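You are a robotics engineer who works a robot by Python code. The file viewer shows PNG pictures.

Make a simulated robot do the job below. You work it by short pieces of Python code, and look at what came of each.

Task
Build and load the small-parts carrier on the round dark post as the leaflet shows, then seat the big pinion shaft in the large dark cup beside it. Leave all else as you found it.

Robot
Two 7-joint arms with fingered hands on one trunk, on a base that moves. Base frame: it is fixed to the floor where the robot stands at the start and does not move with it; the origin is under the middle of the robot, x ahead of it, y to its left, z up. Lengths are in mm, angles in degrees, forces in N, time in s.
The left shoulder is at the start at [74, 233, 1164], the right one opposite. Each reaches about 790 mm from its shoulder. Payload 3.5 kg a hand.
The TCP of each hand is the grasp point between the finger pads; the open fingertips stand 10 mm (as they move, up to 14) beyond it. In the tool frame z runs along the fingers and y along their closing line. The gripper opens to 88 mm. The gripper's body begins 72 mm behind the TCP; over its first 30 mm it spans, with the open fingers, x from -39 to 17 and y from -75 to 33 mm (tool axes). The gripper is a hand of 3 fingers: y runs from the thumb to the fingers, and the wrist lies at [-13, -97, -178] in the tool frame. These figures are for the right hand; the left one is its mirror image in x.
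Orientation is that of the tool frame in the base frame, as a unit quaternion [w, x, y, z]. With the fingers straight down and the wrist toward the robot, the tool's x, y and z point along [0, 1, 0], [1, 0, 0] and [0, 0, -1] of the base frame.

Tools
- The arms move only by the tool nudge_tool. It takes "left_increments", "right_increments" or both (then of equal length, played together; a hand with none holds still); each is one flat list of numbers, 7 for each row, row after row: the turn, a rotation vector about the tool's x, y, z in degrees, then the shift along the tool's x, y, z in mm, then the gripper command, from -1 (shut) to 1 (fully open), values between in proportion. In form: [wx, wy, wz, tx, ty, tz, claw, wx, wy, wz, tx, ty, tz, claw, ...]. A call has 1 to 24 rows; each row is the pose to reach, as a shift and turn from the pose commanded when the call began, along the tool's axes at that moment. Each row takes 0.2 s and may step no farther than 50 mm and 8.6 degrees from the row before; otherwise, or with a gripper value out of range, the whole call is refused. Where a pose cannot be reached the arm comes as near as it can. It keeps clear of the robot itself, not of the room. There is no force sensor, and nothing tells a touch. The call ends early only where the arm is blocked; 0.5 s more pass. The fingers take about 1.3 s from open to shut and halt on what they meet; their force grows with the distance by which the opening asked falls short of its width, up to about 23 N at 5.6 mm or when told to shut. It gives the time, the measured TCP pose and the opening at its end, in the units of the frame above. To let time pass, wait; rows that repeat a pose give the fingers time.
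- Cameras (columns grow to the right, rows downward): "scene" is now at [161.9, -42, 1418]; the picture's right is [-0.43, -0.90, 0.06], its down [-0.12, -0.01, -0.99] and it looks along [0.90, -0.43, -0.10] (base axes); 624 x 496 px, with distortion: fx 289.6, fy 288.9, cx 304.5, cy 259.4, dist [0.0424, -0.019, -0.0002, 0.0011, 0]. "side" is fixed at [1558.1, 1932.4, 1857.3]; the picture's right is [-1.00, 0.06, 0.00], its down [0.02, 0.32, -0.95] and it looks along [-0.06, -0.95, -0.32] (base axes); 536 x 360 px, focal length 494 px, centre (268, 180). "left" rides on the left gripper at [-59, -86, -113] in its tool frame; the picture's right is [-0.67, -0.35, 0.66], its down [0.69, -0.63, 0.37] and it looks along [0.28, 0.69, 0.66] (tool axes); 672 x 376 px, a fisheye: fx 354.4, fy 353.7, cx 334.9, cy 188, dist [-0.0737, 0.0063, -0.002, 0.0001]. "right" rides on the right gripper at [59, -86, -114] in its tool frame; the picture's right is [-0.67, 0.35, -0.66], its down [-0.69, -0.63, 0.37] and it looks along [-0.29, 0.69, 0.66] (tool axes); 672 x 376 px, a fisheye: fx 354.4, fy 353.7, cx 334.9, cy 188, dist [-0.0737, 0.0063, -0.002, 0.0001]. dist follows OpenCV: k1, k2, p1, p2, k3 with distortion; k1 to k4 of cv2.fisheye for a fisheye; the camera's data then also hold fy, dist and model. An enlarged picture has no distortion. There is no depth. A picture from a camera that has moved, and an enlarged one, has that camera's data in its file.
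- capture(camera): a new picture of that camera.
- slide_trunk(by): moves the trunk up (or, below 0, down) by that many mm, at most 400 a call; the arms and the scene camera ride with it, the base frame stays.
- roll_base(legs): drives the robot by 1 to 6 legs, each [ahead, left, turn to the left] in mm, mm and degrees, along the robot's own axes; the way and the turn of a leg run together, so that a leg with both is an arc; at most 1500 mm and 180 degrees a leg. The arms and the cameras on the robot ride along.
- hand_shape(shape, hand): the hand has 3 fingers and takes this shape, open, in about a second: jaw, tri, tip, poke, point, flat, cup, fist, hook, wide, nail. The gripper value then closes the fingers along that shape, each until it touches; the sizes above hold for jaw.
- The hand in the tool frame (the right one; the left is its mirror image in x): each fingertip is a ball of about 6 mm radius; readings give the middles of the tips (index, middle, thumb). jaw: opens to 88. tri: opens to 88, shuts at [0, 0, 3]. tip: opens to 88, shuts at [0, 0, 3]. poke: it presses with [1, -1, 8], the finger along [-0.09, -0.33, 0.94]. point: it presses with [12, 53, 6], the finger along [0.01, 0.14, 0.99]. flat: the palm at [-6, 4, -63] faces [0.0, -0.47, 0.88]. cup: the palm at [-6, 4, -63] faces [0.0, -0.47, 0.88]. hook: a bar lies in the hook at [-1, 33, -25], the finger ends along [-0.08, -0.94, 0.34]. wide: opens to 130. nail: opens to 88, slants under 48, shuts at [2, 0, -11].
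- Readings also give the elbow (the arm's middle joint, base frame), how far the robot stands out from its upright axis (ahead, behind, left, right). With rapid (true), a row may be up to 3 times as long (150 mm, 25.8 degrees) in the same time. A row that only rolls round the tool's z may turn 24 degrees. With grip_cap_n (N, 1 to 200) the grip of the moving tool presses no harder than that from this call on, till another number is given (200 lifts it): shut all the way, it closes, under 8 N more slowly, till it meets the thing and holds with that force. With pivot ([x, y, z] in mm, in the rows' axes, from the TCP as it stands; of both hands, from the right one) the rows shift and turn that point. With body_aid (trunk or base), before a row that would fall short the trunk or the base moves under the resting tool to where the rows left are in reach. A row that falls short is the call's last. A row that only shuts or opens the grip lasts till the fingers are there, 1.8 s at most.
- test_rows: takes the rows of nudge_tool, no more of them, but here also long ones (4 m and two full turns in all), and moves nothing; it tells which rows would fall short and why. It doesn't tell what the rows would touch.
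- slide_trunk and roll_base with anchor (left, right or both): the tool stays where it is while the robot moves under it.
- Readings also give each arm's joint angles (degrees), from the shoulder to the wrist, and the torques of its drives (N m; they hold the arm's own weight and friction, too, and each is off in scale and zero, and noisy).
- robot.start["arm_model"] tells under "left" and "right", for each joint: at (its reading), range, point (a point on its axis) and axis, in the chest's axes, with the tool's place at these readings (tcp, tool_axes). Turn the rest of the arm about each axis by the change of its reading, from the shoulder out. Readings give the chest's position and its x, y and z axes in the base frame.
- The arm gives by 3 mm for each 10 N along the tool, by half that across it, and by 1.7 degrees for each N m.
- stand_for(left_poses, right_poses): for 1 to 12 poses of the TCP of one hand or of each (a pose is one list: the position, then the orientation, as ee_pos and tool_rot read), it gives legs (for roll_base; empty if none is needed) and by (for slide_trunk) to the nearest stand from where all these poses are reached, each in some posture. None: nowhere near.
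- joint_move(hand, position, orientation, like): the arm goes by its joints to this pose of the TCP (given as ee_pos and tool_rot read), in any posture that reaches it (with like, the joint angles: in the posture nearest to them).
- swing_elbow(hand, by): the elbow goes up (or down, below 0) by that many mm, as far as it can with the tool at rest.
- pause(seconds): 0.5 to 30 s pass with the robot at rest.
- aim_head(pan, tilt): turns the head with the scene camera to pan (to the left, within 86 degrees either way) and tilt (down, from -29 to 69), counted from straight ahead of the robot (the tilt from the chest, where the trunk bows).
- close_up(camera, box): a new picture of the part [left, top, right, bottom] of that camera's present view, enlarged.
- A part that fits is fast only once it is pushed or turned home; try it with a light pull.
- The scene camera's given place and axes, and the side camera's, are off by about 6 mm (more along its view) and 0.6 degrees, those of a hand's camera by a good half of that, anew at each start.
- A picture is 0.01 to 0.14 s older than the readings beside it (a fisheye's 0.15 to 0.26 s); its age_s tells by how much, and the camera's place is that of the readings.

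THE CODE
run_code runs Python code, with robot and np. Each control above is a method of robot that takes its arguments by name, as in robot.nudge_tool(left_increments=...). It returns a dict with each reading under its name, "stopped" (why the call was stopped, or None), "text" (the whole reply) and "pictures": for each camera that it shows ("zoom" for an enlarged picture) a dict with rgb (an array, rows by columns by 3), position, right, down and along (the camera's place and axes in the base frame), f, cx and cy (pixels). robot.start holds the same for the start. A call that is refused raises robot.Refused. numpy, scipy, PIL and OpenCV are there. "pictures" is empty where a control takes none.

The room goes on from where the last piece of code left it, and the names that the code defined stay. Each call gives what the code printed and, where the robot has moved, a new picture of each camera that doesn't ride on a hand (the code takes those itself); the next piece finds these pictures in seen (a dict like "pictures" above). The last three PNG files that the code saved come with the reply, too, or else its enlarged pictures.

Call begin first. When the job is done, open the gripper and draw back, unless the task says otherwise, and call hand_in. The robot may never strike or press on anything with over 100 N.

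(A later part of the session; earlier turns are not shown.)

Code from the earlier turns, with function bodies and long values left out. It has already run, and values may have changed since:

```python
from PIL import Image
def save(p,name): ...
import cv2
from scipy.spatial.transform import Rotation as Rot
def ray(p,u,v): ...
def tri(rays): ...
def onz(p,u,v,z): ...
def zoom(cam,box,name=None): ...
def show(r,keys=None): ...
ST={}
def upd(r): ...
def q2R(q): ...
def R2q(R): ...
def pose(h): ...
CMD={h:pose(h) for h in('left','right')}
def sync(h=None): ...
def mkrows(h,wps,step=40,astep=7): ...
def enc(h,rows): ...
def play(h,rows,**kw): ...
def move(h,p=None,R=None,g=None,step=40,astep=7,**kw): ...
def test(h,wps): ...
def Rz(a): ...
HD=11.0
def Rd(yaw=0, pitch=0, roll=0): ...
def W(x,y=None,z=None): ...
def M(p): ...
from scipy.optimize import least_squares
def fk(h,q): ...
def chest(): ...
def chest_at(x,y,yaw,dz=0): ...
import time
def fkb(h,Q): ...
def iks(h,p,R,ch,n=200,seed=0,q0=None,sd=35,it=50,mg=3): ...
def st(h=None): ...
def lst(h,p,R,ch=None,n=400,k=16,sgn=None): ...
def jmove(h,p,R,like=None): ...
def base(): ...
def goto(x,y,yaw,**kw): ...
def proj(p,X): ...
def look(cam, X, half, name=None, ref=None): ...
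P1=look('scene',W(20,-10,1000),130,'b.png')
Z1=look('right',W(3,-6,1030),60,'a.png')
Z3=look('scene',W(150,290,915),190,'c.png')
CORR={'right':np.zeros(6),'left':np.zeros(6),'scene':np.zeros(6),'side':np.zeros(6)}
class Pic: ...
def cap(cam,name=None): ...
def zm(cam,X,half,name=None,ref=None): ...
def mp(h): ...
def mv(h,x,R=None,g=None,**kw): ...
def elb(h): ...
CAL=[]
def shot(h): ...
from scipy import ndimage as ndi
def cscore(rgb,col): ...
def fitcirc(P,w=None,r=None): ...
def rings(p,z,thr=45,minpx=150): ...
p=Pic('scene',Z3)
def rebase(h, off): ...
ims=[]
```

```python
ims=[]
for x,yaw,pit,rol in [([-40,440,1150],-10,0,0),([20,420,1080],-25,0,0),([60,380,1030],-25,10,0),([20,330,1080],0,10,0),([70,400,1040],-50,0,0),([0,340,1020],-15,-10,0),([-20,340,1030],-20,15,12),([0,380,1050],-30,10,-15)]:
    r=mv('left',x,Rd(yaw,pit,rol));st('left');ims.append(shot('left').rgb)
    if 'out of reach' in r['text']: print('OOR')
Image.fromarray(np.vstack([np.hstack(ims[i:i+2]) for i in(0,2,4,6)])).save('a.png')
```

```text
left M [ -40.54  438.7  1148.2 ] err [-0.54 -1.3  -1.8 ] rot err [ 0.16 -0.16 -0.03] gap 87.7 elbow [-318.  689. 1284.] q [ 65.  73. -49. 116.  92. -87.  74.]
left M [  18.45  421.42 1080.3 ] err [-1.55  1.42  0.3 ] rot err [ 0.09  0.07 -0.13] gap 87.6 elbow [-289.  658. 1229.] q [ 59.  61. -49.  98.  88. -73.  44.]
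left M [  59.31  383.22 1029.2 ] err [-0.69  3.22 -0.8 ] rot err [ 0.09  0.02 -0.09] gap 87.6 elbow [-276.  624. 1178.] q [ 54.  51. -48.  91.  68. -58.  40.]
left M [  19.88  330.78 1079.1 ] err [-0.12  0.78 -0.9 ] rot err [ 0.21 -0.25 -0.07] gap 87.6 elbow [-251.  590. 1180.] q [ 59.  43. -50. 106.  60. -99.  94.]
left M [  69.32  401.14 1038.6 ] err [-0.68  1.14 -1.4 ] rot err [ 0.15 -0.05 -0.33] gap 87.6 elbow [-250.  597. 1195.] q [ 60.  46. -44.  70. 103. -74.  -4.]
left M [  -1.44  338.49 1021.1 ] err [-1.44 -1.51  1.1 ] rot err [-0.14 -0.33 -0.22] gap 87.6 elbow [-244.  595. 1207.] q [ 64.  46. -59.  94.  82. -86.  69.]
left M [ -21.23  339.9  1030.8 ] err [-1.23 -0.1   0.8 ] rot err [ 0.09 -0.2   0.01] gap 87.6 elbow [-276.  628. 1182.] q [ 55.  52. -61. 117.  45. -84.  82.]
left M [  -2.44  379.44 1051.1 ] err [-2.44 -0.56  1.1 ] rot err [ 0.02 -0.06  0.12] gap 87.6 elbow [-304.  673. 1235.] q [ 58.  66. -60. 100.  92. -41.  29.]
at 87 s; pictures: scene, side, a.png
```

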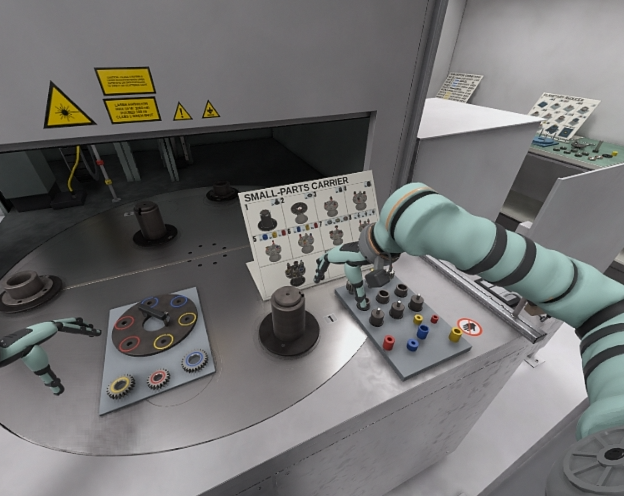

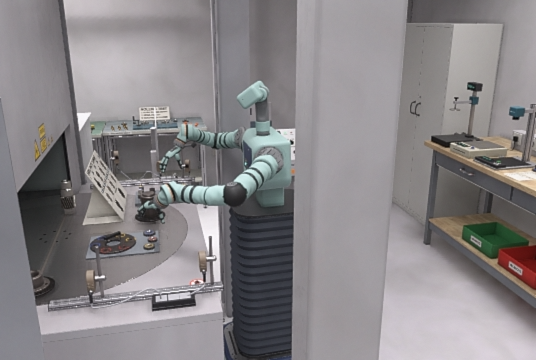

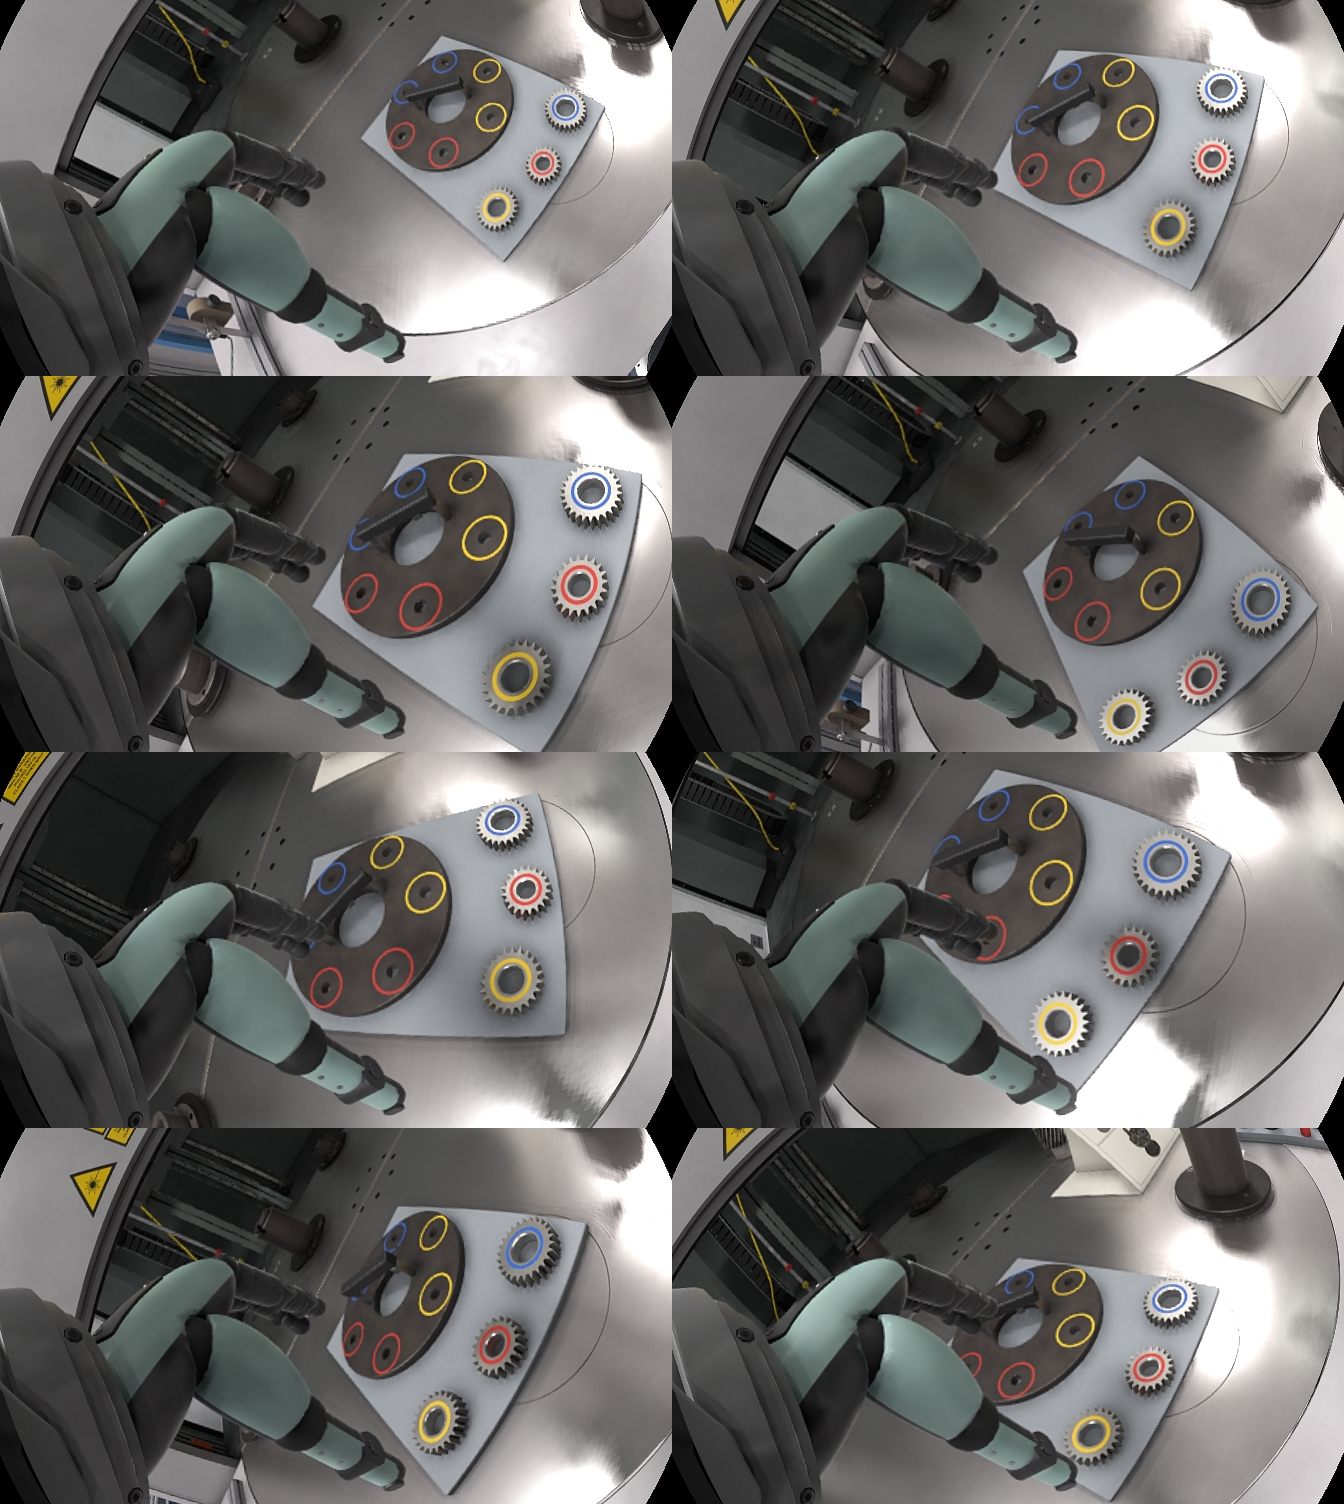

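```python
PT={'r1':('r',[206,359]),'r2':('r',[129,347]),'y1':('y',[101,275]),'y2':('y',[150,216]),'b1':('b',[254,299]),'b2':('b',[226,227]),'gr':('r',[8,294]),'gy':('y',[24,365]),'gb':('b',[20,218])}
names=list(PT);OBS=[]
for si,(cam,b,zs) in enumerate(CAL):
    got={}
    for p in zs:
        for col,x,rms,cov in rings(p,915):
            if cov<0.99 or rms>1.3: continue
            for j,n in enumerate(names):
                if PT[n][0]==col and np.linalg.norm(x[:2]-PT[n][1])<22 and n not in got:
                    got[n]=1;OBS.append((si,j,p,p.proj([x[0],x[1],915])))
print(len(OBS),np.bincount([o[0] for o in OBS]))
cams=['right','left','scene'];NS=len(CAL)
def unpack(x): return x[:18].reshape(3,6),x[18:45].reshape(9,3),x[45:].reshape(NS,6)
def res(x,sp=0.7,sr=0.15):
    Cc,X,N=unpack(x);out=[]
    for si,j,p,uv in OBS:
        c=Cc[cams.index(p.cam)]+N[si]
        out.append((p.proj(X[j],c)-uv)/p.f/0.0003)
    return np.r_[np.concatenate(out),(N/np.array([sp]*3+[sr]*3)).ravel(),(Cc/np.array([4,4,5,.5,.5,.5])).ravel(),(X[:6,2]-X[:6,2].mean())/0.05]
x0=np.r_[np.zeros(18),np.array([PT[n][1]+[915] for n in names],float).ravel(),np.zeros(NS*6)]
t0=time.time();s=least_squares(res,x0,loss='soft_l1',f_scale=2,max_nfev=15);print(time.time()-t0)
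Cc,X,N=unpack(s.x);print(Cc);print(X);print(N);print('rms mrad',0.3*np.std(res(s.x)[:2*len(OBS)]))
```

```text
171 [8 7 6 8 8 9 6 6 6 5 8 4 8 8 8 8 8 8 6 8 8 6 8 6]
6.718438386917114
[[-0.08 -0.12  0.21  0.12 -0.24 -0.02]
 [ 0.1   0.28 -0.57 -0.21  0.5   0.35]
 [-0.01  0.02  0.   -0.18  0.12  0.57]]
[[205.86 358.98 914.93]
 [129.08 346.88 915.07]
 [101.2  275.34 915.05]
 [149.76 215.93 914.77]
 [254.   299.   914.99]
 [225.88 227.23 914.86]
 [  8.08 293.7  915.15]
 [ 24.27 364.56 915.12]
 [ 20.03 217.91 915.14]]
[[ 0.02  0.02  0.   -0.08  0.1  -0.07]
 [ 0.03  0.05  0.01 -0.12  0.11 -0.22]
 [-0.03  0.05  0.02 -0.18 -0.11 -0.12]
 [ 0.01 -0.04 -0.06  0.11 -0.12  0.23]
 [-0.04 -0.02  0.01  0.11 -0.22  0.07]
 [ 0.04  0.04  0.03 -0.16  0.25 -0.16]
 [ 0.13 -0.01  0.16  0.02  0.74 -0.05]
 [-0.04 -0.08  0.11  0.22 -0.1   0.11]
 [ 0.03 -0.09  0.03  0.36  0.07  0.05]
 [-0.1  -0.06 -0.03  0.18 -0.45  0.14]
 [-0.08 -0.06 -0.05  0.14 -0.31  0.1 ]
 [-0.04  0.1  -0.03 -0.51 -0.2  -0.11]
 [-0.    0.01 -0.   -0.09  0.03  0.12]
 [-0.02  0.01  0.   -0.08 -0.15  0.17]
 [ 0.01  0.01  0.   -0.08  0.16  0.1 ]
 [-0.   -0.01  0.    0.07  0.07  0.15]
 [-0.03 -0.01 -0.04  0.18 -0.13 -0.1 ]
 [ 0.01  0.05 -0.07 -0.08  0.04  0.09]
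 [ 0.03  0.05 -0.07 -0.09  0.11  0.07]
 [ 0.01 -0.05 -0.1   0.29  0.12 -0.17]
 [ 0.03  0.12 -0.09 -0.42  0.11  0.24]
 [-0.03 -0.01 -0.06  0.22 -0.15 -0.02]
 [ 0.1   0.04 -0.09  0.06  0.44  0.06]
 [-0.02  0.08 -0.05 -0.36 -0.07  0.15]]
rms mrad 6.212701071316243
at 87 s; pictures: none, as the robot has not moved
```

```python
t0=time.time();s=least_squares(res,x0,method='lm',x_scale='jac',max_nfev=3000);print(time.time()-t0)
Cc,X,N=unpack(s.x);print(Cc);print(X);print(N);print('rms mrad',0.3*np.std(res(s.x)[:2*len(OBS)]))
print(N.std(0))
```

```text
9.92788290977478
[[ 6.22 -2.46  6.55 -0.49 -0.92 -0.01]
 [-1.66  0.04  1.98  0.26  0.69  0.02]
 [-3.83 -3.84 13.61 -0.38  0.43  0.96]]
[[206.9  355.1  916.05]
 [132.19 343.64 916.19]
 [104.77 273.12 916.24]
 [151.94 213.99 916.17]
 [253.72 295.58 916.15]
 [226.41 225.58 916.09]
 [ 10.91 292.3  918.87]
 [ 27.57 360.13 918.92]
 [ 23.37 216.19 918.69]]
[[-0.2  -2.12 -0.73 -0.03  0.27 -0.06]
 [-0.01 -0.71 -1.99 -0.13  0.28 -0.25]
 [-1.57 -0.19 -1.71 -0.28  0.11 -0.05]
 [-4.27 -4.99 -3.16 -0.14  0.61 -0.16]
 [23.85 18.92 14.09  2.36 -4.66  2.55]
 [ 2.24  1.63 -1.26 -0.01  0.01 -0.  ]
 [ 1.76 -2.42 -1.18 -0.68  0.12 -0.66]
 [-5.34 -3.34 -1.58 -0.42  0.9  -0.8 ]
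 [-1.96 -4.1  -2.95 -0.24  0.63 -0.41]
 [-6.83 -1.29  1.04  0.15  0.75  0.17]
 [-3.77 -2.22 -0.73 -0.15  0.28 -0.27]
 [-3.71  0.74  0.28 -0.47  0.62 -0.06]
 [ 0.24 -0.26  0.14  0.04  0.06  0.02]
 [ 1.28 -0.07  0.87 -0.12  0.18 -0.07]
 [-0.56 -0.48 -0.45  0.12 -0.09  0.12]
 [-1.07  0.69 -0.29 -0.08 -0.12  0.03]
 [-0.09 -0.92  0.61  0.   -0.04 -0.14]
 [ 0.57  0.2  -0.18 -0.   -0.17  0.07]
 [ 0.58 -0.75 -0.32 -0.2  -0.01  0.07]
 [-0.14 -2.26  0.76 -0.01  0.35 -0.12]
 [-0.17  2.77 -1.91 -0.16 -0.28  0.11]
 [-3.15 -0.54  0.37  0.31  0.41 -0.08]
 [ 2.54 -0.23  1.43  0.07  0.03 -0.08]
 [-0.19  1.73 -0.72  0.02 -0.22  0.16]]
rms mrad 4.229169073351889
[5.5  4.33 3.16 0.53 1.02 0.58]
at 87 s; pictures: none, as the robot has not moved
```

```python
for it in range(3):
    e=np.linalg.norm(res(s.x)[:2*len(OBS)].reshape(-1,2),axis=1)*0.3
    k=np.argsort(-e)[:4];print([(OBS[i][0],names[OBS[i][1]],round(e[i],2)) for i in k])
    if e[k[0]]<1.5: break
    OBS.pop(k[0]);s=least_squares(res,s.x,method='lm',x_scale='jac',max_nfev=2000)
Cc,X,N=unpack(s.x);print(Cc);print(X);print(N);print('rms mrad',0.3*np.std(res(s.x)[:2*len(OBS)]))
print(N.std(0))
```

```text
[(4, 'gr', np.float64(57.37)), (4, 'gy', np.float64(30.27)), (4, 'gb', np.float64(29.24)), (4, 'y1', np.float64(12.55))]
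[(18, 'y1', np.float64(0.51)), (7, 'y1', np.float64(0.49)), (18, 'gb', np.float64(0.44)), (2, 'y1', np.float64(0.4))]
[[ 1.47  0.07 -2.97 -0.22 -0.49 -0.06]
 [ 2.3  -0.31 -7.45  0.1   0.45  0.16]
 [ 0.61  1.76  4.82 -0.23  0.24  0.99]]
[[198.33 354.52 919.06]
 [123.42 343.09 919.07]
 [ 95.85 272.41 919.06]
 [143.22 213.2  919.07]
 [245.63 295.27 919.07]
 [218.13 224.67 919.08]
 [  2.68 290.19 921.23]
 [ 18.79 359.88 921.28]
 [ 14.25 215.62 921.24]]
[[ 0.6   0.11  0.59 -0.04  0.03  0.03]
 [ 0.18  1.09 -0.42  0.03  0.01 -0.08]
 [-0.92  0.83 -0.17  0.01 -0.01 -0.  ]
 [ 0.21 -0.06 -0.7  -0.05  0.09  0.07]
 [ 0.22  0.72  1.82 -0.02 -0.08 -0.08]
 [-0.25 -0.61  0.2   0.05 -0.03  0.09]
 [ 0.41  0.02  0.2   0.05  0.04  0.04]
 [ 0.31  0.08 -0.33  0.02 -0.07 -0.  ]
 [ 0.14 -0.07 -0.55  0.02 -0.03 -0.12]
 [-0.35 -1.43 -0.02 -0.   -0.    0.07]
 [-0.86 -1.24 -0.21 -0.04  0.   -0.01]
 [ 0.35  0.57 -0.47 -0.05  0.01 -0.02]
 [ 0.08  0.01  0.07 -0.01  0.01  0.02]
 [-0.07  0.11 -0.15 -0.03  0.    0.04]
 [-0.01 -0.16  0.08  0.01  0.01  0.03]
 [ 0.01  0.1   0.1   0.   -0.   -0.  ]
 [-0.5   0.34 -0.26 -0.05 -0.04 -0.1 ]
 [ 0.29  0.02 -0.35 -0.03 -0.01  0.07]
 [ 0.4  -0.18 -0.68  0.03 -0.03  0.01]
 [-0.61 -0.05  0.34  0.05  0.05  0.01]
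 [-0.09  0.37 -0.51 -0.02  0.03 -0.03]
 [-0.18  0.2   0.78  0.05  0.02  0.07]
 [ 0.72 -0.57  0.92  0.03 -0.02 -0.07]
 [ 0.05 -0.14 -0.39 -0.05  0.03  0.07]]
rms mrad 0.10050669195264846
[0.41 0.56 0.57 0.04 0.04 0.06]
at 87 s; pictures: none, as the robot has not moved
```

```python
for i,c in enumerate(cams): CORR[c]=Cc[i].copy()
NOISE={id(p):N[si] for si,(cam,b,zs) in enumerate(CAL) for p in [b]+zs}
_ext=Pic.ext
def ext2(s,c=None):
    if c is None: c=CORR[s.cam]+NOISE.get(id(s),0)
    return _ext(s,c)
Pic.ext=ext2
RINGS=dict(zip(names,X.copy()));PC=X[:6].mean(0);print(PC,[ (n,round(np.linalg.norm(RINGS[n]-PC),2),round(np.degrees(np.arctan2(*(RINGS[n]-PC)[1::-1])),2)) for n in names[:6]])
def ortho(p,c,half,z,n=600,grid=10):
    # top view: up = +x, left = +y
    s=2*half/n;ii,jj=np.mgrid[0:n,0:n]
    Xw=np.stack([c[0]+half-(ii+.5)*s,c[1]+half-(jj+.5)*s,np.full((n,n),float(z))],-1)
    uv=p.proj(Xw.reshape(-1,3)).reshape(n,n,2).astype(np.float32)
    im=cv2.remap(np.ascontiguousarray(p.rgb),uv[...,0],uv[...,1],cv2.INTER_CUBIC)
    im=(255*(im/255.)**0.7).astype(np.uint8)
    if grid:
        for g in np.arange(np.ceil((c[0]-half)/grid)*grid,c[0]+half,grid):
            i=int((c[0]+half-g)/s);im[i:i+1,::4]=(0,255,0);cv2.putText(im,'%d'%g,(2,i-2),0,0.35,(255,255,0),1)
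        for g in np.arange(np.ceil((c[1]-half)/grid)*grid,c[1]+half,grid):
            j=int((c[1]+half-g)/s);im[::4,j:j+1]=(0,255,0);cv2.putText(im,'%d'%g,(j+1,10),0,0.35,(255,255,0),1)
    return im
def circ(c,r,n=90,ax=None):
    a=np.linspace(0,2*np.pi,n,endpoint=False);P=np.c_[r*np.cos(a),r*np.sin(a),0*a]
    if ax is not None:
        ax=np.array(ax,float);ax/=np.linalg.norm(ax);v=np.cross([0,0,1],ax);sn=np.linalg.norm(v)
        if sn>1e-9:P=P@Rot.from_rotvec(v/sn*np.arctan2(sn,ax[2])).as_matrix().T
    return P+np.array(c,float)
def over(p,curves,gam=0.7,col=(0,255,0)):
    im=(255*(p.rgb/255.)**gam).astype(np.uint8).copy()
    for P in curves:
        for u,v in np.atleast_2d(p.proj(np.atleast_2d(P))):
            if 0<=u<im.shape[1]-1 and 0<=v<im.shape[0]-1: im[int(round(v)),int(round(u))]=col
    return im
def sv(name,*ims):
    H=max(i.shape[0] for i in ims)
    Image.fromarray(np.hstack([np.pad(i,((0,H-i.shape[0]),(0,0),(0,0))) for i in ims])).save(name)
pr=Pic('right',Z1);ps=CAL[13][2][2];ps2=CAL[15][2][2]
ph=tri([pr.ray(367,322),Pic('scene',P1).ray(307.5,207)]);print(ph)
sv('a.png',ortho(pr,ph[0],50,ph[0][2]),ortho(ps2,ph[0],50,ph[0][2]))
sv('b.png',ortho(CAL[2][2][0],PC,60,919.07),ortho(CAL[18][2][0],PC,60,919.07))
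sv('c.png',CAL[7][2][0].rgb,CAL[19][2][0].rgb)
```

```text
[170.76 283.86 919.07] [('r1', np.float64(75.85), np.float64(68.69)), ('r2', np.float64(75.82), np.float64(128.64)), ('y1', np.float64(75.78), np.float64(-171.31)), ('y2', np.float64(75.84), np.float64(-111.3)), ('b1', np.float64(75.73), np.float64(8.67)), ('b2', np.float64(75.81), np.float64(-51.33))]
(array([   2.63,   -7.93, 1034.28]), [0.1207813179750785, 0.12078131797494711])
at 87 s; pictures: a.png, b.png, c.png
```

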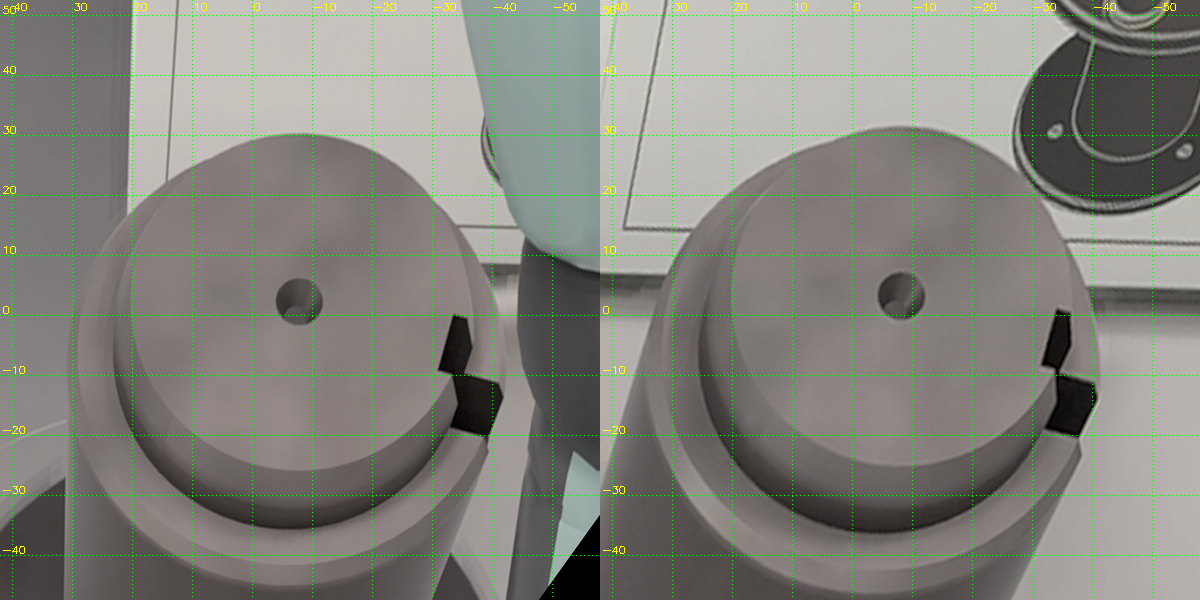

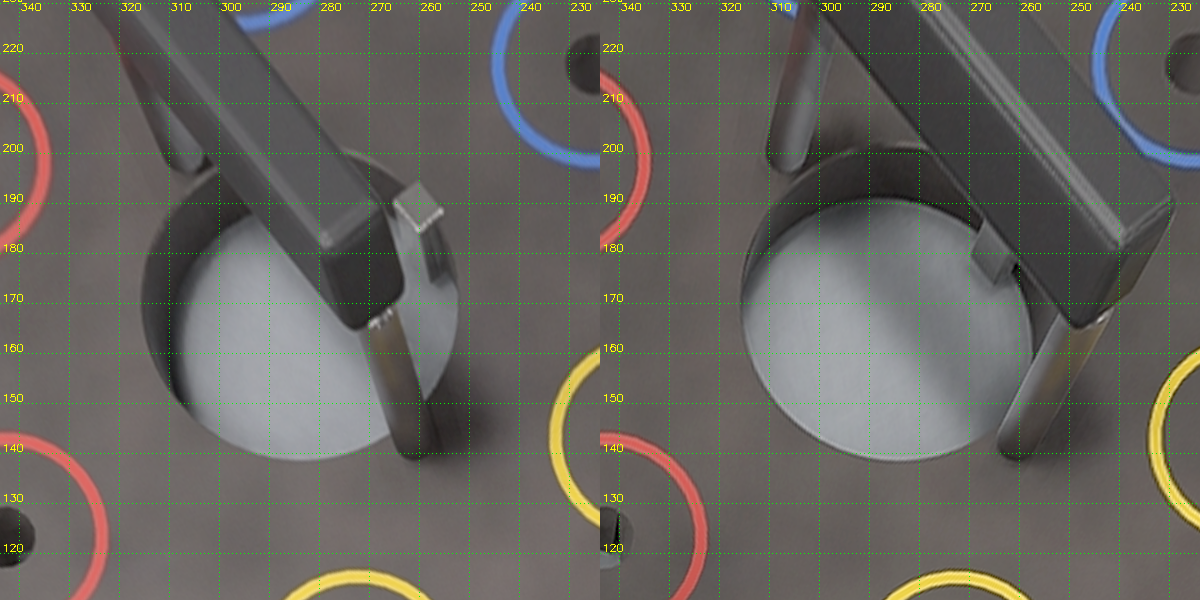

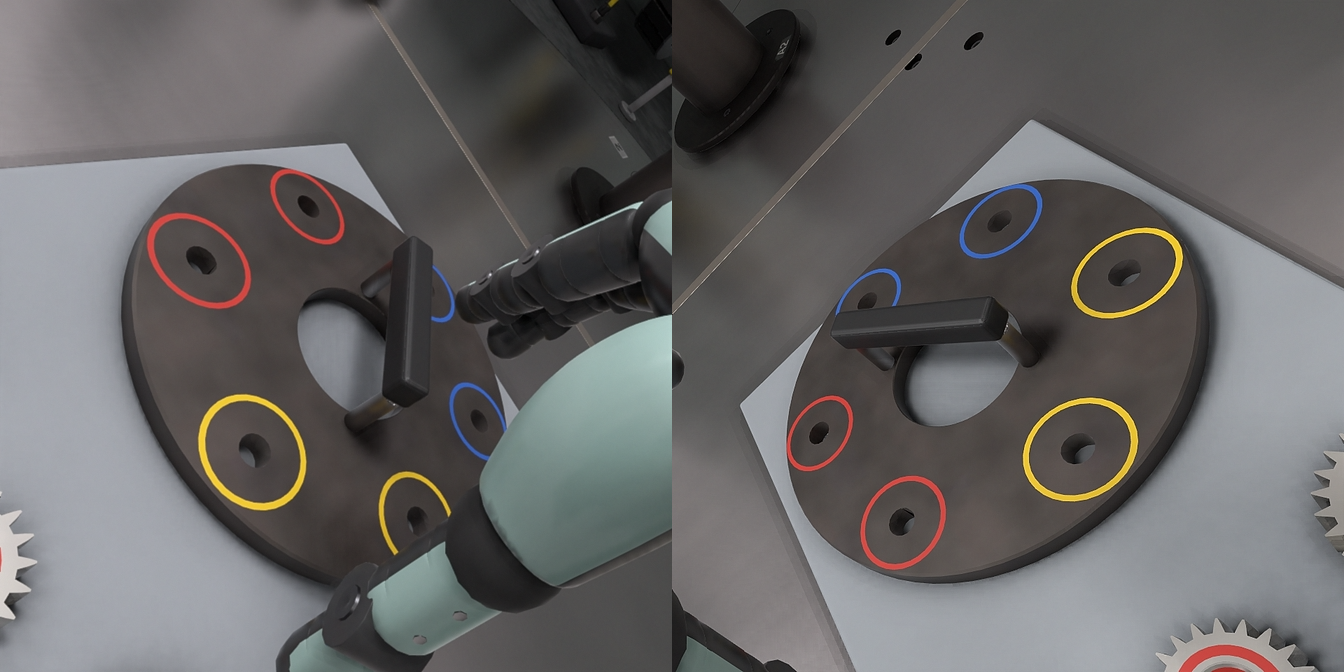

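```python
pa,pb=CAL[2][2][0],CAL[18][2][0]
sv('a.png',ortho(pa,PC,60,959),ortho(pb,PC,60,959))
POST=np.array([2.63,-7.93,1034.3])
a=np.linspace(0,1,30)[:,None]
def seg(p,q): return np.array(p)+(np.array(q)-np.array(p))*a
def notch(c,ang,w,r0,r1,z):
    u=Rz(ang)@np.array([1,0,0]);v=Rz(ang)@np.array([0,1,0]);c=np.array([c[0],c[1],z])
    return [seg(c+u*r0+v*w/2,c+u*r1+v*w/2),seg(c+u*r0-v*w/2,c+u*r1-v*w/2),seg(c+u*r0+v*w/2,c+u*r0-v*w/2)]
P0=POST
sv('b.png',over(pr,[circ(P0,28),circ(P0-[0,0,3],31),circ(P0-[0,0,11],31),circ(P0-[0,0,11],36),circ(P0-[0,0,14],39)]+notch(P0,-105.5,9.3,25.5,28,P0[2])),over(ps2,[circ(P0,28),circ(P0-[0,0,3],31),circ(P0-[0,0,11],31),circ(P0-[0,0,11],36),circ(P0-[0,0,14],39)]))
print(ST['chest position'],ST['trunk travel left (down, up)'])
for bx,by,bw,dz in[(-533,205,0,120),(-520,110,0,40),(-520,140,-8,40),(-520,110,0,0)]:
    print(bx,by,bw,dz)
    ch=chest_at(bx,by,bw,dz)
    if dz==120: ch=chest()
    for X_,yaw in(([171,284,953],-51.3),([3,-8,1070],-105.6),([3,-8,1110],-105.6)):
        Q,P=iks('left',W(X_),Rd(yaw),ch,q0=ST['left_joint angles'],n=100)
        print('  ',len(Q),Q[len(Q)//2].round(0) if len(Q) else None)
```

```text
[1426.7, -293.9, 1270.2] [-345.0, 110.0]
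-533 205 0 120
   0 None
   0 None
   0 None
-520 110 0 40
   95 [ 105.   31. -144.   40.    3.   49.   97.]
   94 [ 131.    8. -143.   51.    9.   73.   69.]
   95 [ 134.    9. -144.   48.    7.   79.   70.]
-520 140 -8 40
   96 [ 73.  50. -56.  59. 111. -64.  -9.]
   95 [ 133.   15. -144.   60.   11.   65.   72.]
   95 [ 136.   16. -144.   58.    8.   70.   74.]
-520 110 0 0
   95 [ 110.   34. -144.   43.    0.   52.   99.]
   95 [ 134.    9. -144.   48.    7.   79.   70.]
   95 [ 136.    9. -144.   44.    4.   85.   71.]
at 87 s; pictures: a.png, b.png
```

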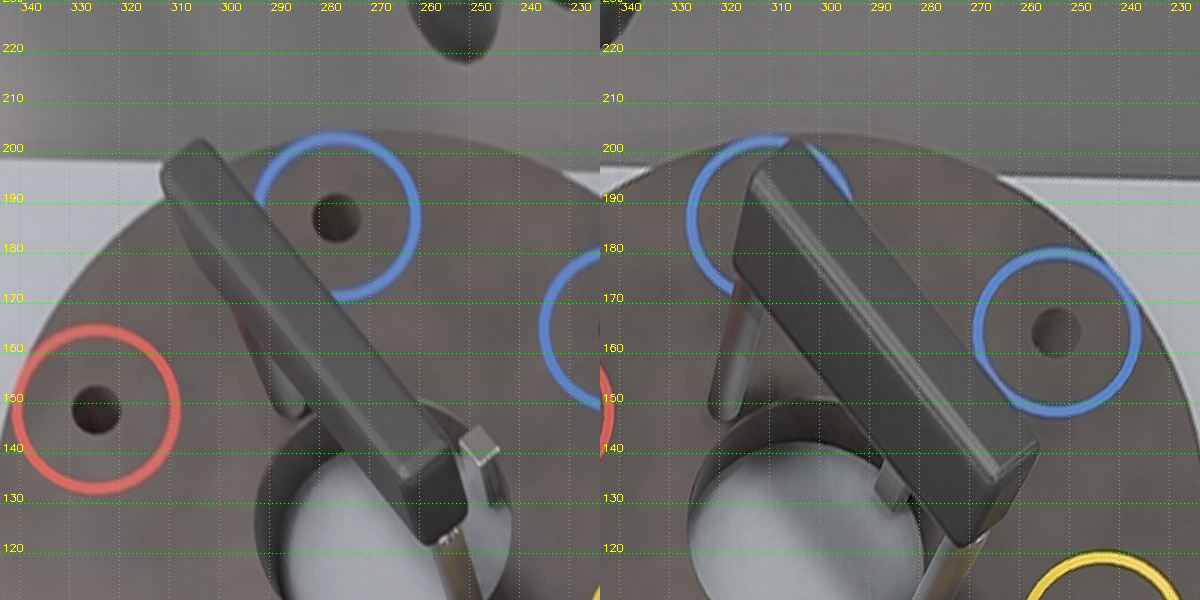

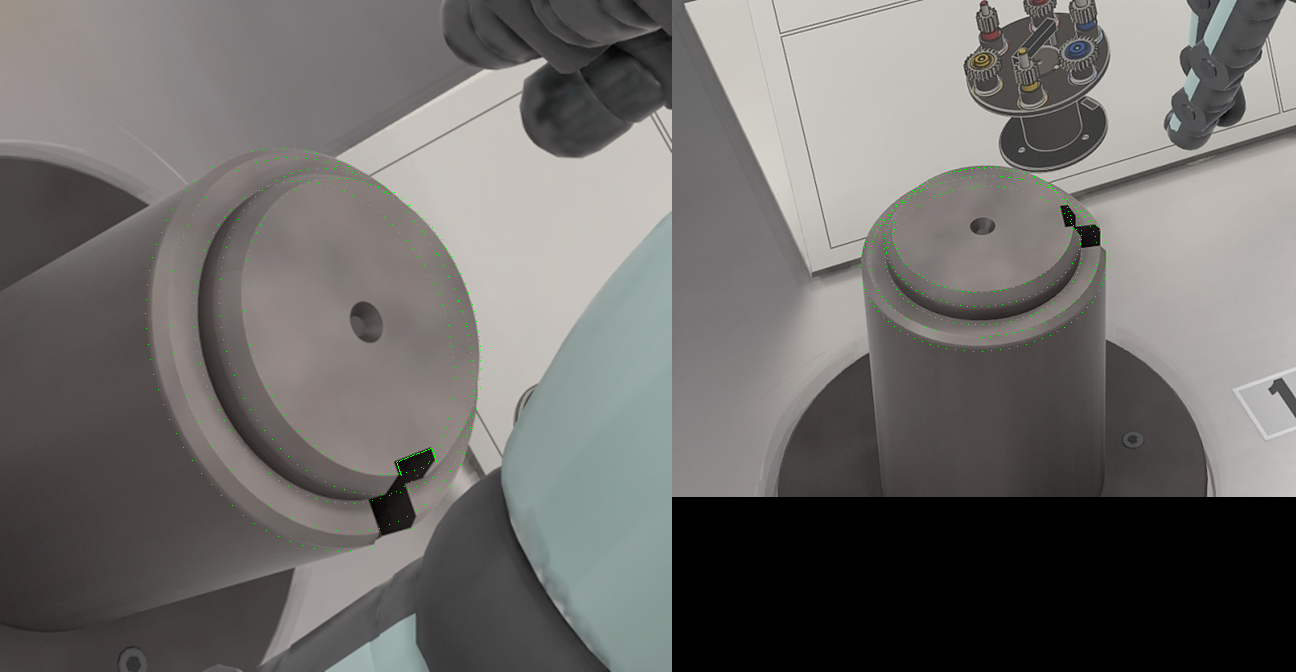

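```python
def pilclear(P):
    # min horizontal distance of arm polyline (M frame) to the pillar
    pts=np.concatenate([P[i]+(P[i+1]-P[i])*np.linspace(0,1,12)[:,None] for i in range(1,6)])
    dx=np.maximum(np.maximum(-585-pts[:,0],pts[:,0]+415),0);dy=np.maximum(np.maximum(-535-pts[:,1],pts[:,1]+366),0)
    return np.hypot(dx,dy).min()
def armpts(h):
    cp,cR=chest();return np.array([M(cp+cR@x) for x in fk(h,ST[h+'_joint angles'])[2]])
def st(h=None):
    for k in ([h] if h else ['left','right']):
        p,R=pose(k)
        print(k,M(p).round(1),'err',(Rz(-HD)@(p-CMD[k][0])).round(1),'rerr',np.degrees(Rot.from_matrix(Rz(-HD)@R@CMD[k][1].T@Rz(HD)).as_rotvec()).round(1),'gap',ST[k+'_finger_gap'],'elb',elb(k).round(0),'q',np.array(ST[k+'_joint angles']).round(0),('pil %.0f'%pilclear(armpts(k))) if k=='right' else '')
mv('left',[-30,420,1170],Rd(-40));st('left')
r=upd(robot.swing_elbow(hand='right',by=-170));st('right')
mv('right',[-90,-40,1170],Rd(20));st('right')
```

```text
left [ -31.4  419.6 1172.1] err [-1.4 -0.4  2.1] rerr [-0.2 -0.2 -0.1] gap 87.6 elb [-316.  681. 1321.] q [ 76.  75. -60. 106. 112. -69.  28.] 
right [-122.1  -57.6 1128.5] err [-2.1  2.4 -1.5] rerr [ 0.3 -0.1  0.2] gap 88.1 elb [-338. -181. 1066.] q [  30.   32.   10.  130.  114. -155.   77.] pil 201
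right [ -92.  -39. 1169.] err [-2.  1. -1.] rerr [0.2 0.  0.3] gap 88.1 elb [-305. -212. 1121.] q [  40.   42.    1.  123.  111. -142.   77.] pil 190
at 91 s; pictures: scene, side
```

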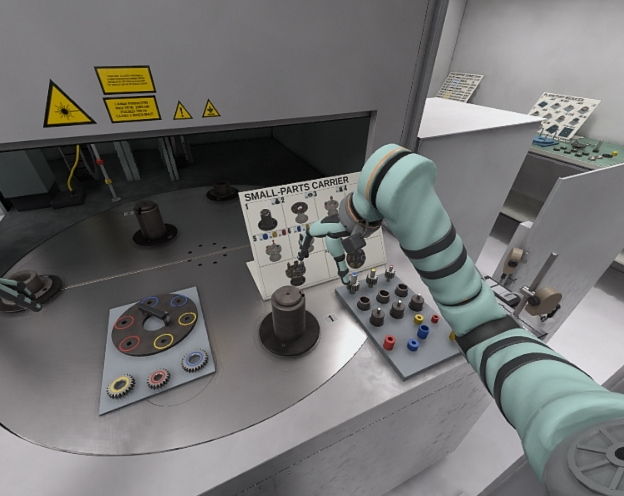

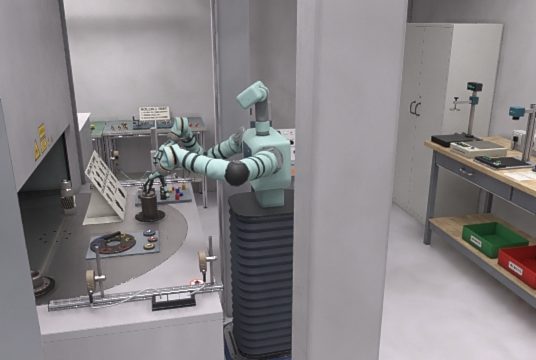

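```python
mv('right',[-80,30,1190],Rd(15));st('right')
r=upd(robot.slide_trunk(by=-80));sync();st()
goto(-522,150,-8);st()
print(ST['chest position'],ST['chest axes'])
print(test('left',[(W(171,284,1010),Rd(-51.3)),(W(171,284,952),Rd(-51.3)),(W(171,284,1100),Rd(-51.3)),(W(3,-8,1100),Rd(-105.6)),(W(3,-8,1065),Rd(-105.6))]))
upd(robot.aim_head(pan=-5,tilt=38))
```

```text
right [ -80.9   32.3 1187.3] err [-0.9  2.3 -2.7] rerr [-0.2 -0.2 -0.3] gap 88.1 elb [-266. -196. 1174.] q [  53.   44.  -17.  122.  107. -138.   93.] pil 225
left [ -30.9  419.9 1092.1] err [0. 0. 0.] rerr [ 0. -0. -0.] gap 87.6 elb [-304.  691. 1222.] q [ 73.  78. -51. 111. 111. -73.  32.] 
right [ -81.6   30.1 1110.9] err [0. 0. 0.] rerr [-0.  0.  0.] gap 88.1 elb [-285. -266. 1235.] q [ 78.  74. -48. 128. 102. -96.  87.] pil 165
base [-525.04  153.6    -7.7 ] None
left [   0.8  291.5 1091.1] err [0. 0. 0.] rerr [-0. -0. -0.] gap 87.6 elb [-231.  598. 1224.] q [ 73.  78. -51. 111. 111. -73.  32.] 
right [ -99.8  -88.3 1108.9] err [0. 0. 0.] rerr [-0.  0. -0.] gap 88.1 elb [-341. -353. 1229.] q [ 78.  74. -48. 128. 102. -96.  87.] pil 66
[1465.5, -345.6, 1185.8] [[0.9932, 0.0552, -0.1022], [-0.0553, 0.9985, 0.002], [0.1021, 0.0037, 0.9948]]
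every row is in reach
left fingertips at the last pose, as now bent (base frame): [[2000.0, -444.0, 1062.0], [2014.0, -447.0, 1061.0], [2013.0, -346.0, 1063.0]]
at 96 s; pictures: scene, side
```

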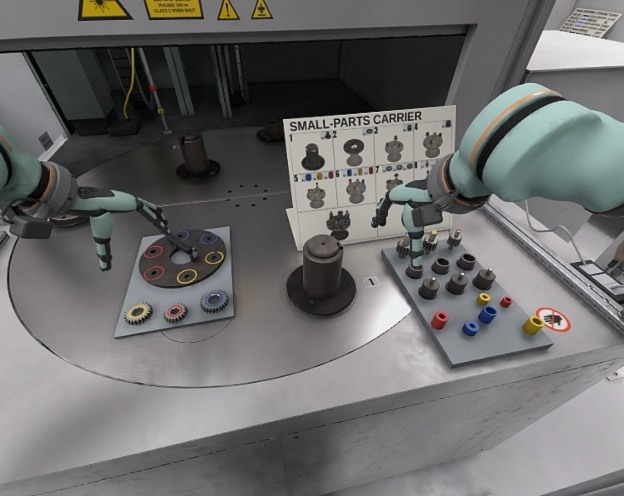

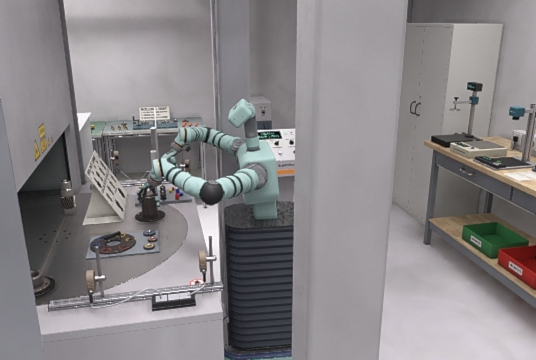

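```python
r=upd(robot.swing_elbow(hand='right',by=-150));st('right')
mv('left',[171,284,1010],Rd(-51.3),g=0.3);st('left')
upd(robot.pause(seconds=0.5))
def plate_fit(ps,z=919.07,c0=None,ang0=None):
    # returns centre and angle of the key (b2) from coloured rings
    c0=PC if c0 is None else c0;ang0=-51.33 if ang0 is None else ang0
    off={'b2':0,'b1':60,'r1':120,'r2':180,'y1':240,'y2':300};A=[];B=[]
    for p in ps:
        for col,x,rms,cov in rings(p,z):
            if cov<0.6 or rms>1.3 or abs(x[2]-19.9)>1.2: continue
            for n,a_ in off.items():
                e=c0[:2]+75.8*np.array([np.cos(np.radians(ang0+a_)),np.sin(np.radians(ang0+a_))])
                if n[0]==col and np.linalg.norm(x[:2]-e)<25: A.append(a_);B.append(x[:2])
    A=np.array(A);B=np.array(B)
    f=lambda x:(x[:2]+x[3]*np.c_[np.cos(np.radians(x[2]+A)),np.sin(np.radians(x[2]+A))]-B).ravel()
    s=least_squares(f,[c0[0],c0[1],ang0,75.8]);return s.x,len(A),np.std(s.fun)
pl=zm('left',PC,150,'a.png');print(plate_fit([pl]))
psc=zm('scene',PC,140,'b.png');print(plate_fit([psc]))
```

```text
right [-100.4  -85.4 1109.7] err [-0.7  2.9  0.8] rerr [-0.2 -0.2  0.3] gap 88.1 elb [-292. -287. 1086.] q [  56.   44.  -13.  126.  115. -147.  102.] pil 141
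left [ 168.8  285.  1011.3] err [-2.2  1.   1.3] rerr [ 0.   0.4 -0.2] gap 57.7 elb [-151.  478. 1162.] q [ 76.  47. -51.  55. 112. -75.  -5.] 
(array([171.55, 282.56, -51.21,  75.88]), 2, np.float64(1.2762008863866087e-10))
(array([170.81, 283.49, -51.33,  75.84]), 6, np.float64(0.041894594129096796))
at 100 s; pictures: scene, side, a.png, b.png
```

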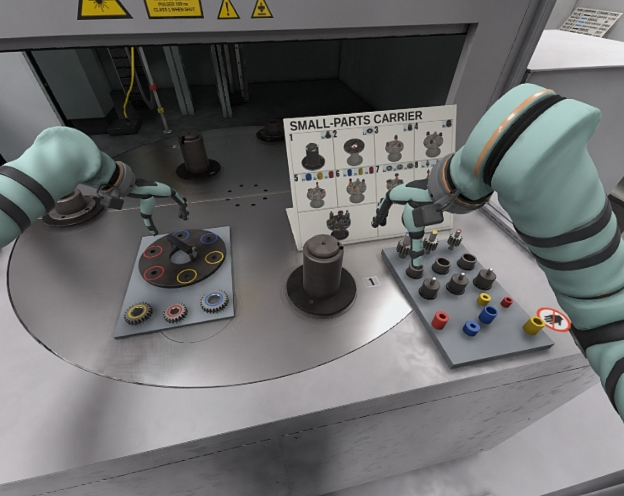

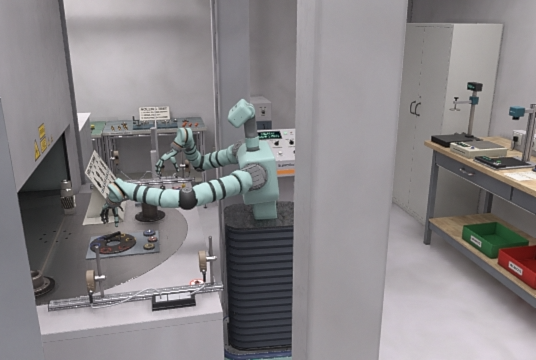

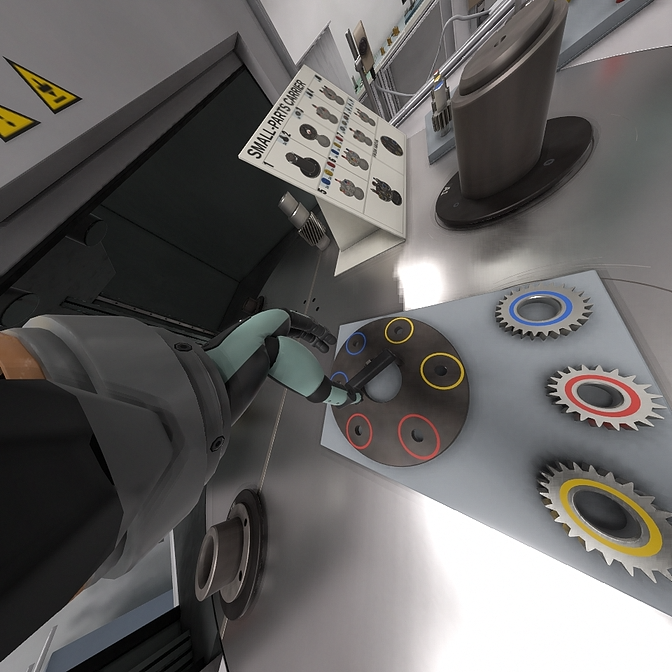

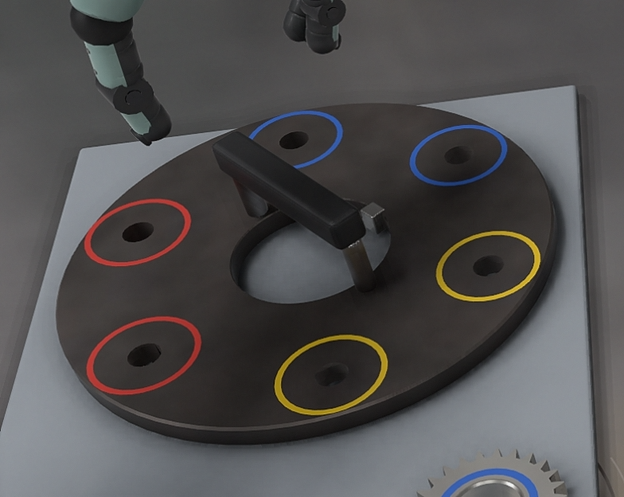

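```python
def blend(h,k=0.6):
    p,R=pose(h);p0,R0=CMD[h]
    CMD[h]=(p0+k*(p-p0),Rot.from_rotvec(k*Rot.from_matrix(R@R0.T).as_rotvec()).as_matrix()@R0)
def fine(h,X,R=None,g=None,k=0.6,**kw):
    R=CMD[h][1] if R is None else R
    blend(h,k);return mv(h,X,R,g,**kw)
def grip(h,g,n=1,**kw):
    return play(h,[(CMD[h][0],CMD[h][1],g)]*n,**kw)
Rp=Rd(-51.3)
fine('left',[170.8,283.7,980],Rp,k=0.8,step=15);st('left')
fine('left',[170.8,283.7,953],Rp,step=10);st('left')
fine('left',[170.8,283.7,953],Rp);st('left')
a1=zm('scene',[171,284,945],80);a2=zm('left',[171,284,945],55)
grip('left',-1);st('left');print(ST['left_fingertips'])
b1=zm('scene',[171,284,945],80);b2=zm('left',[171,284,945],55)
sv('a.png',a1.rgb,a2.rgb);sv('b.png',b1.rgb,b2.rgb)
```

```text
left [172.6 282.3 978. ] err [ 1.8 -1.4 -2. ] rerr [ 0.1  0.  -0. ] gap 57.7 elb [-147.  470. 1147.] q [ 74.  45. -51.  53. 110. -71.  -8.] 
left [172.8 285.4 953.1] err [2.  1.7 0.1] rerr [ 0.1  0.  -0. ] gap 57.7 elb [-152.  469. 1132.] q [ 72.  44. -50.  51. 109. -69. -11.] 
left [170.3 283.9 953.3] err [-0.5  0.2  0.3] rerr [0.1 0.  0.1] gap 57.7 elb [-152.  471. 1134.] q [ 72.  44. -51.  52. 108. -69. -10.] 
left [170.3 283.5 952.9] err [-0.5 -0.2 -0.1] rerr [ 0.1  0.  -0.2] gap 9.4 elb [-152.  471. 1134.] q [ 72.  44. -51.  52. 108. -69. -11.] 
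[[-3.8, 9.7, 3.0], [7.9, 11.3, 3.4], [-0.6, -10.6, 2.1]]
at 105 s; pictures: scene, side, a.png, b.png
```

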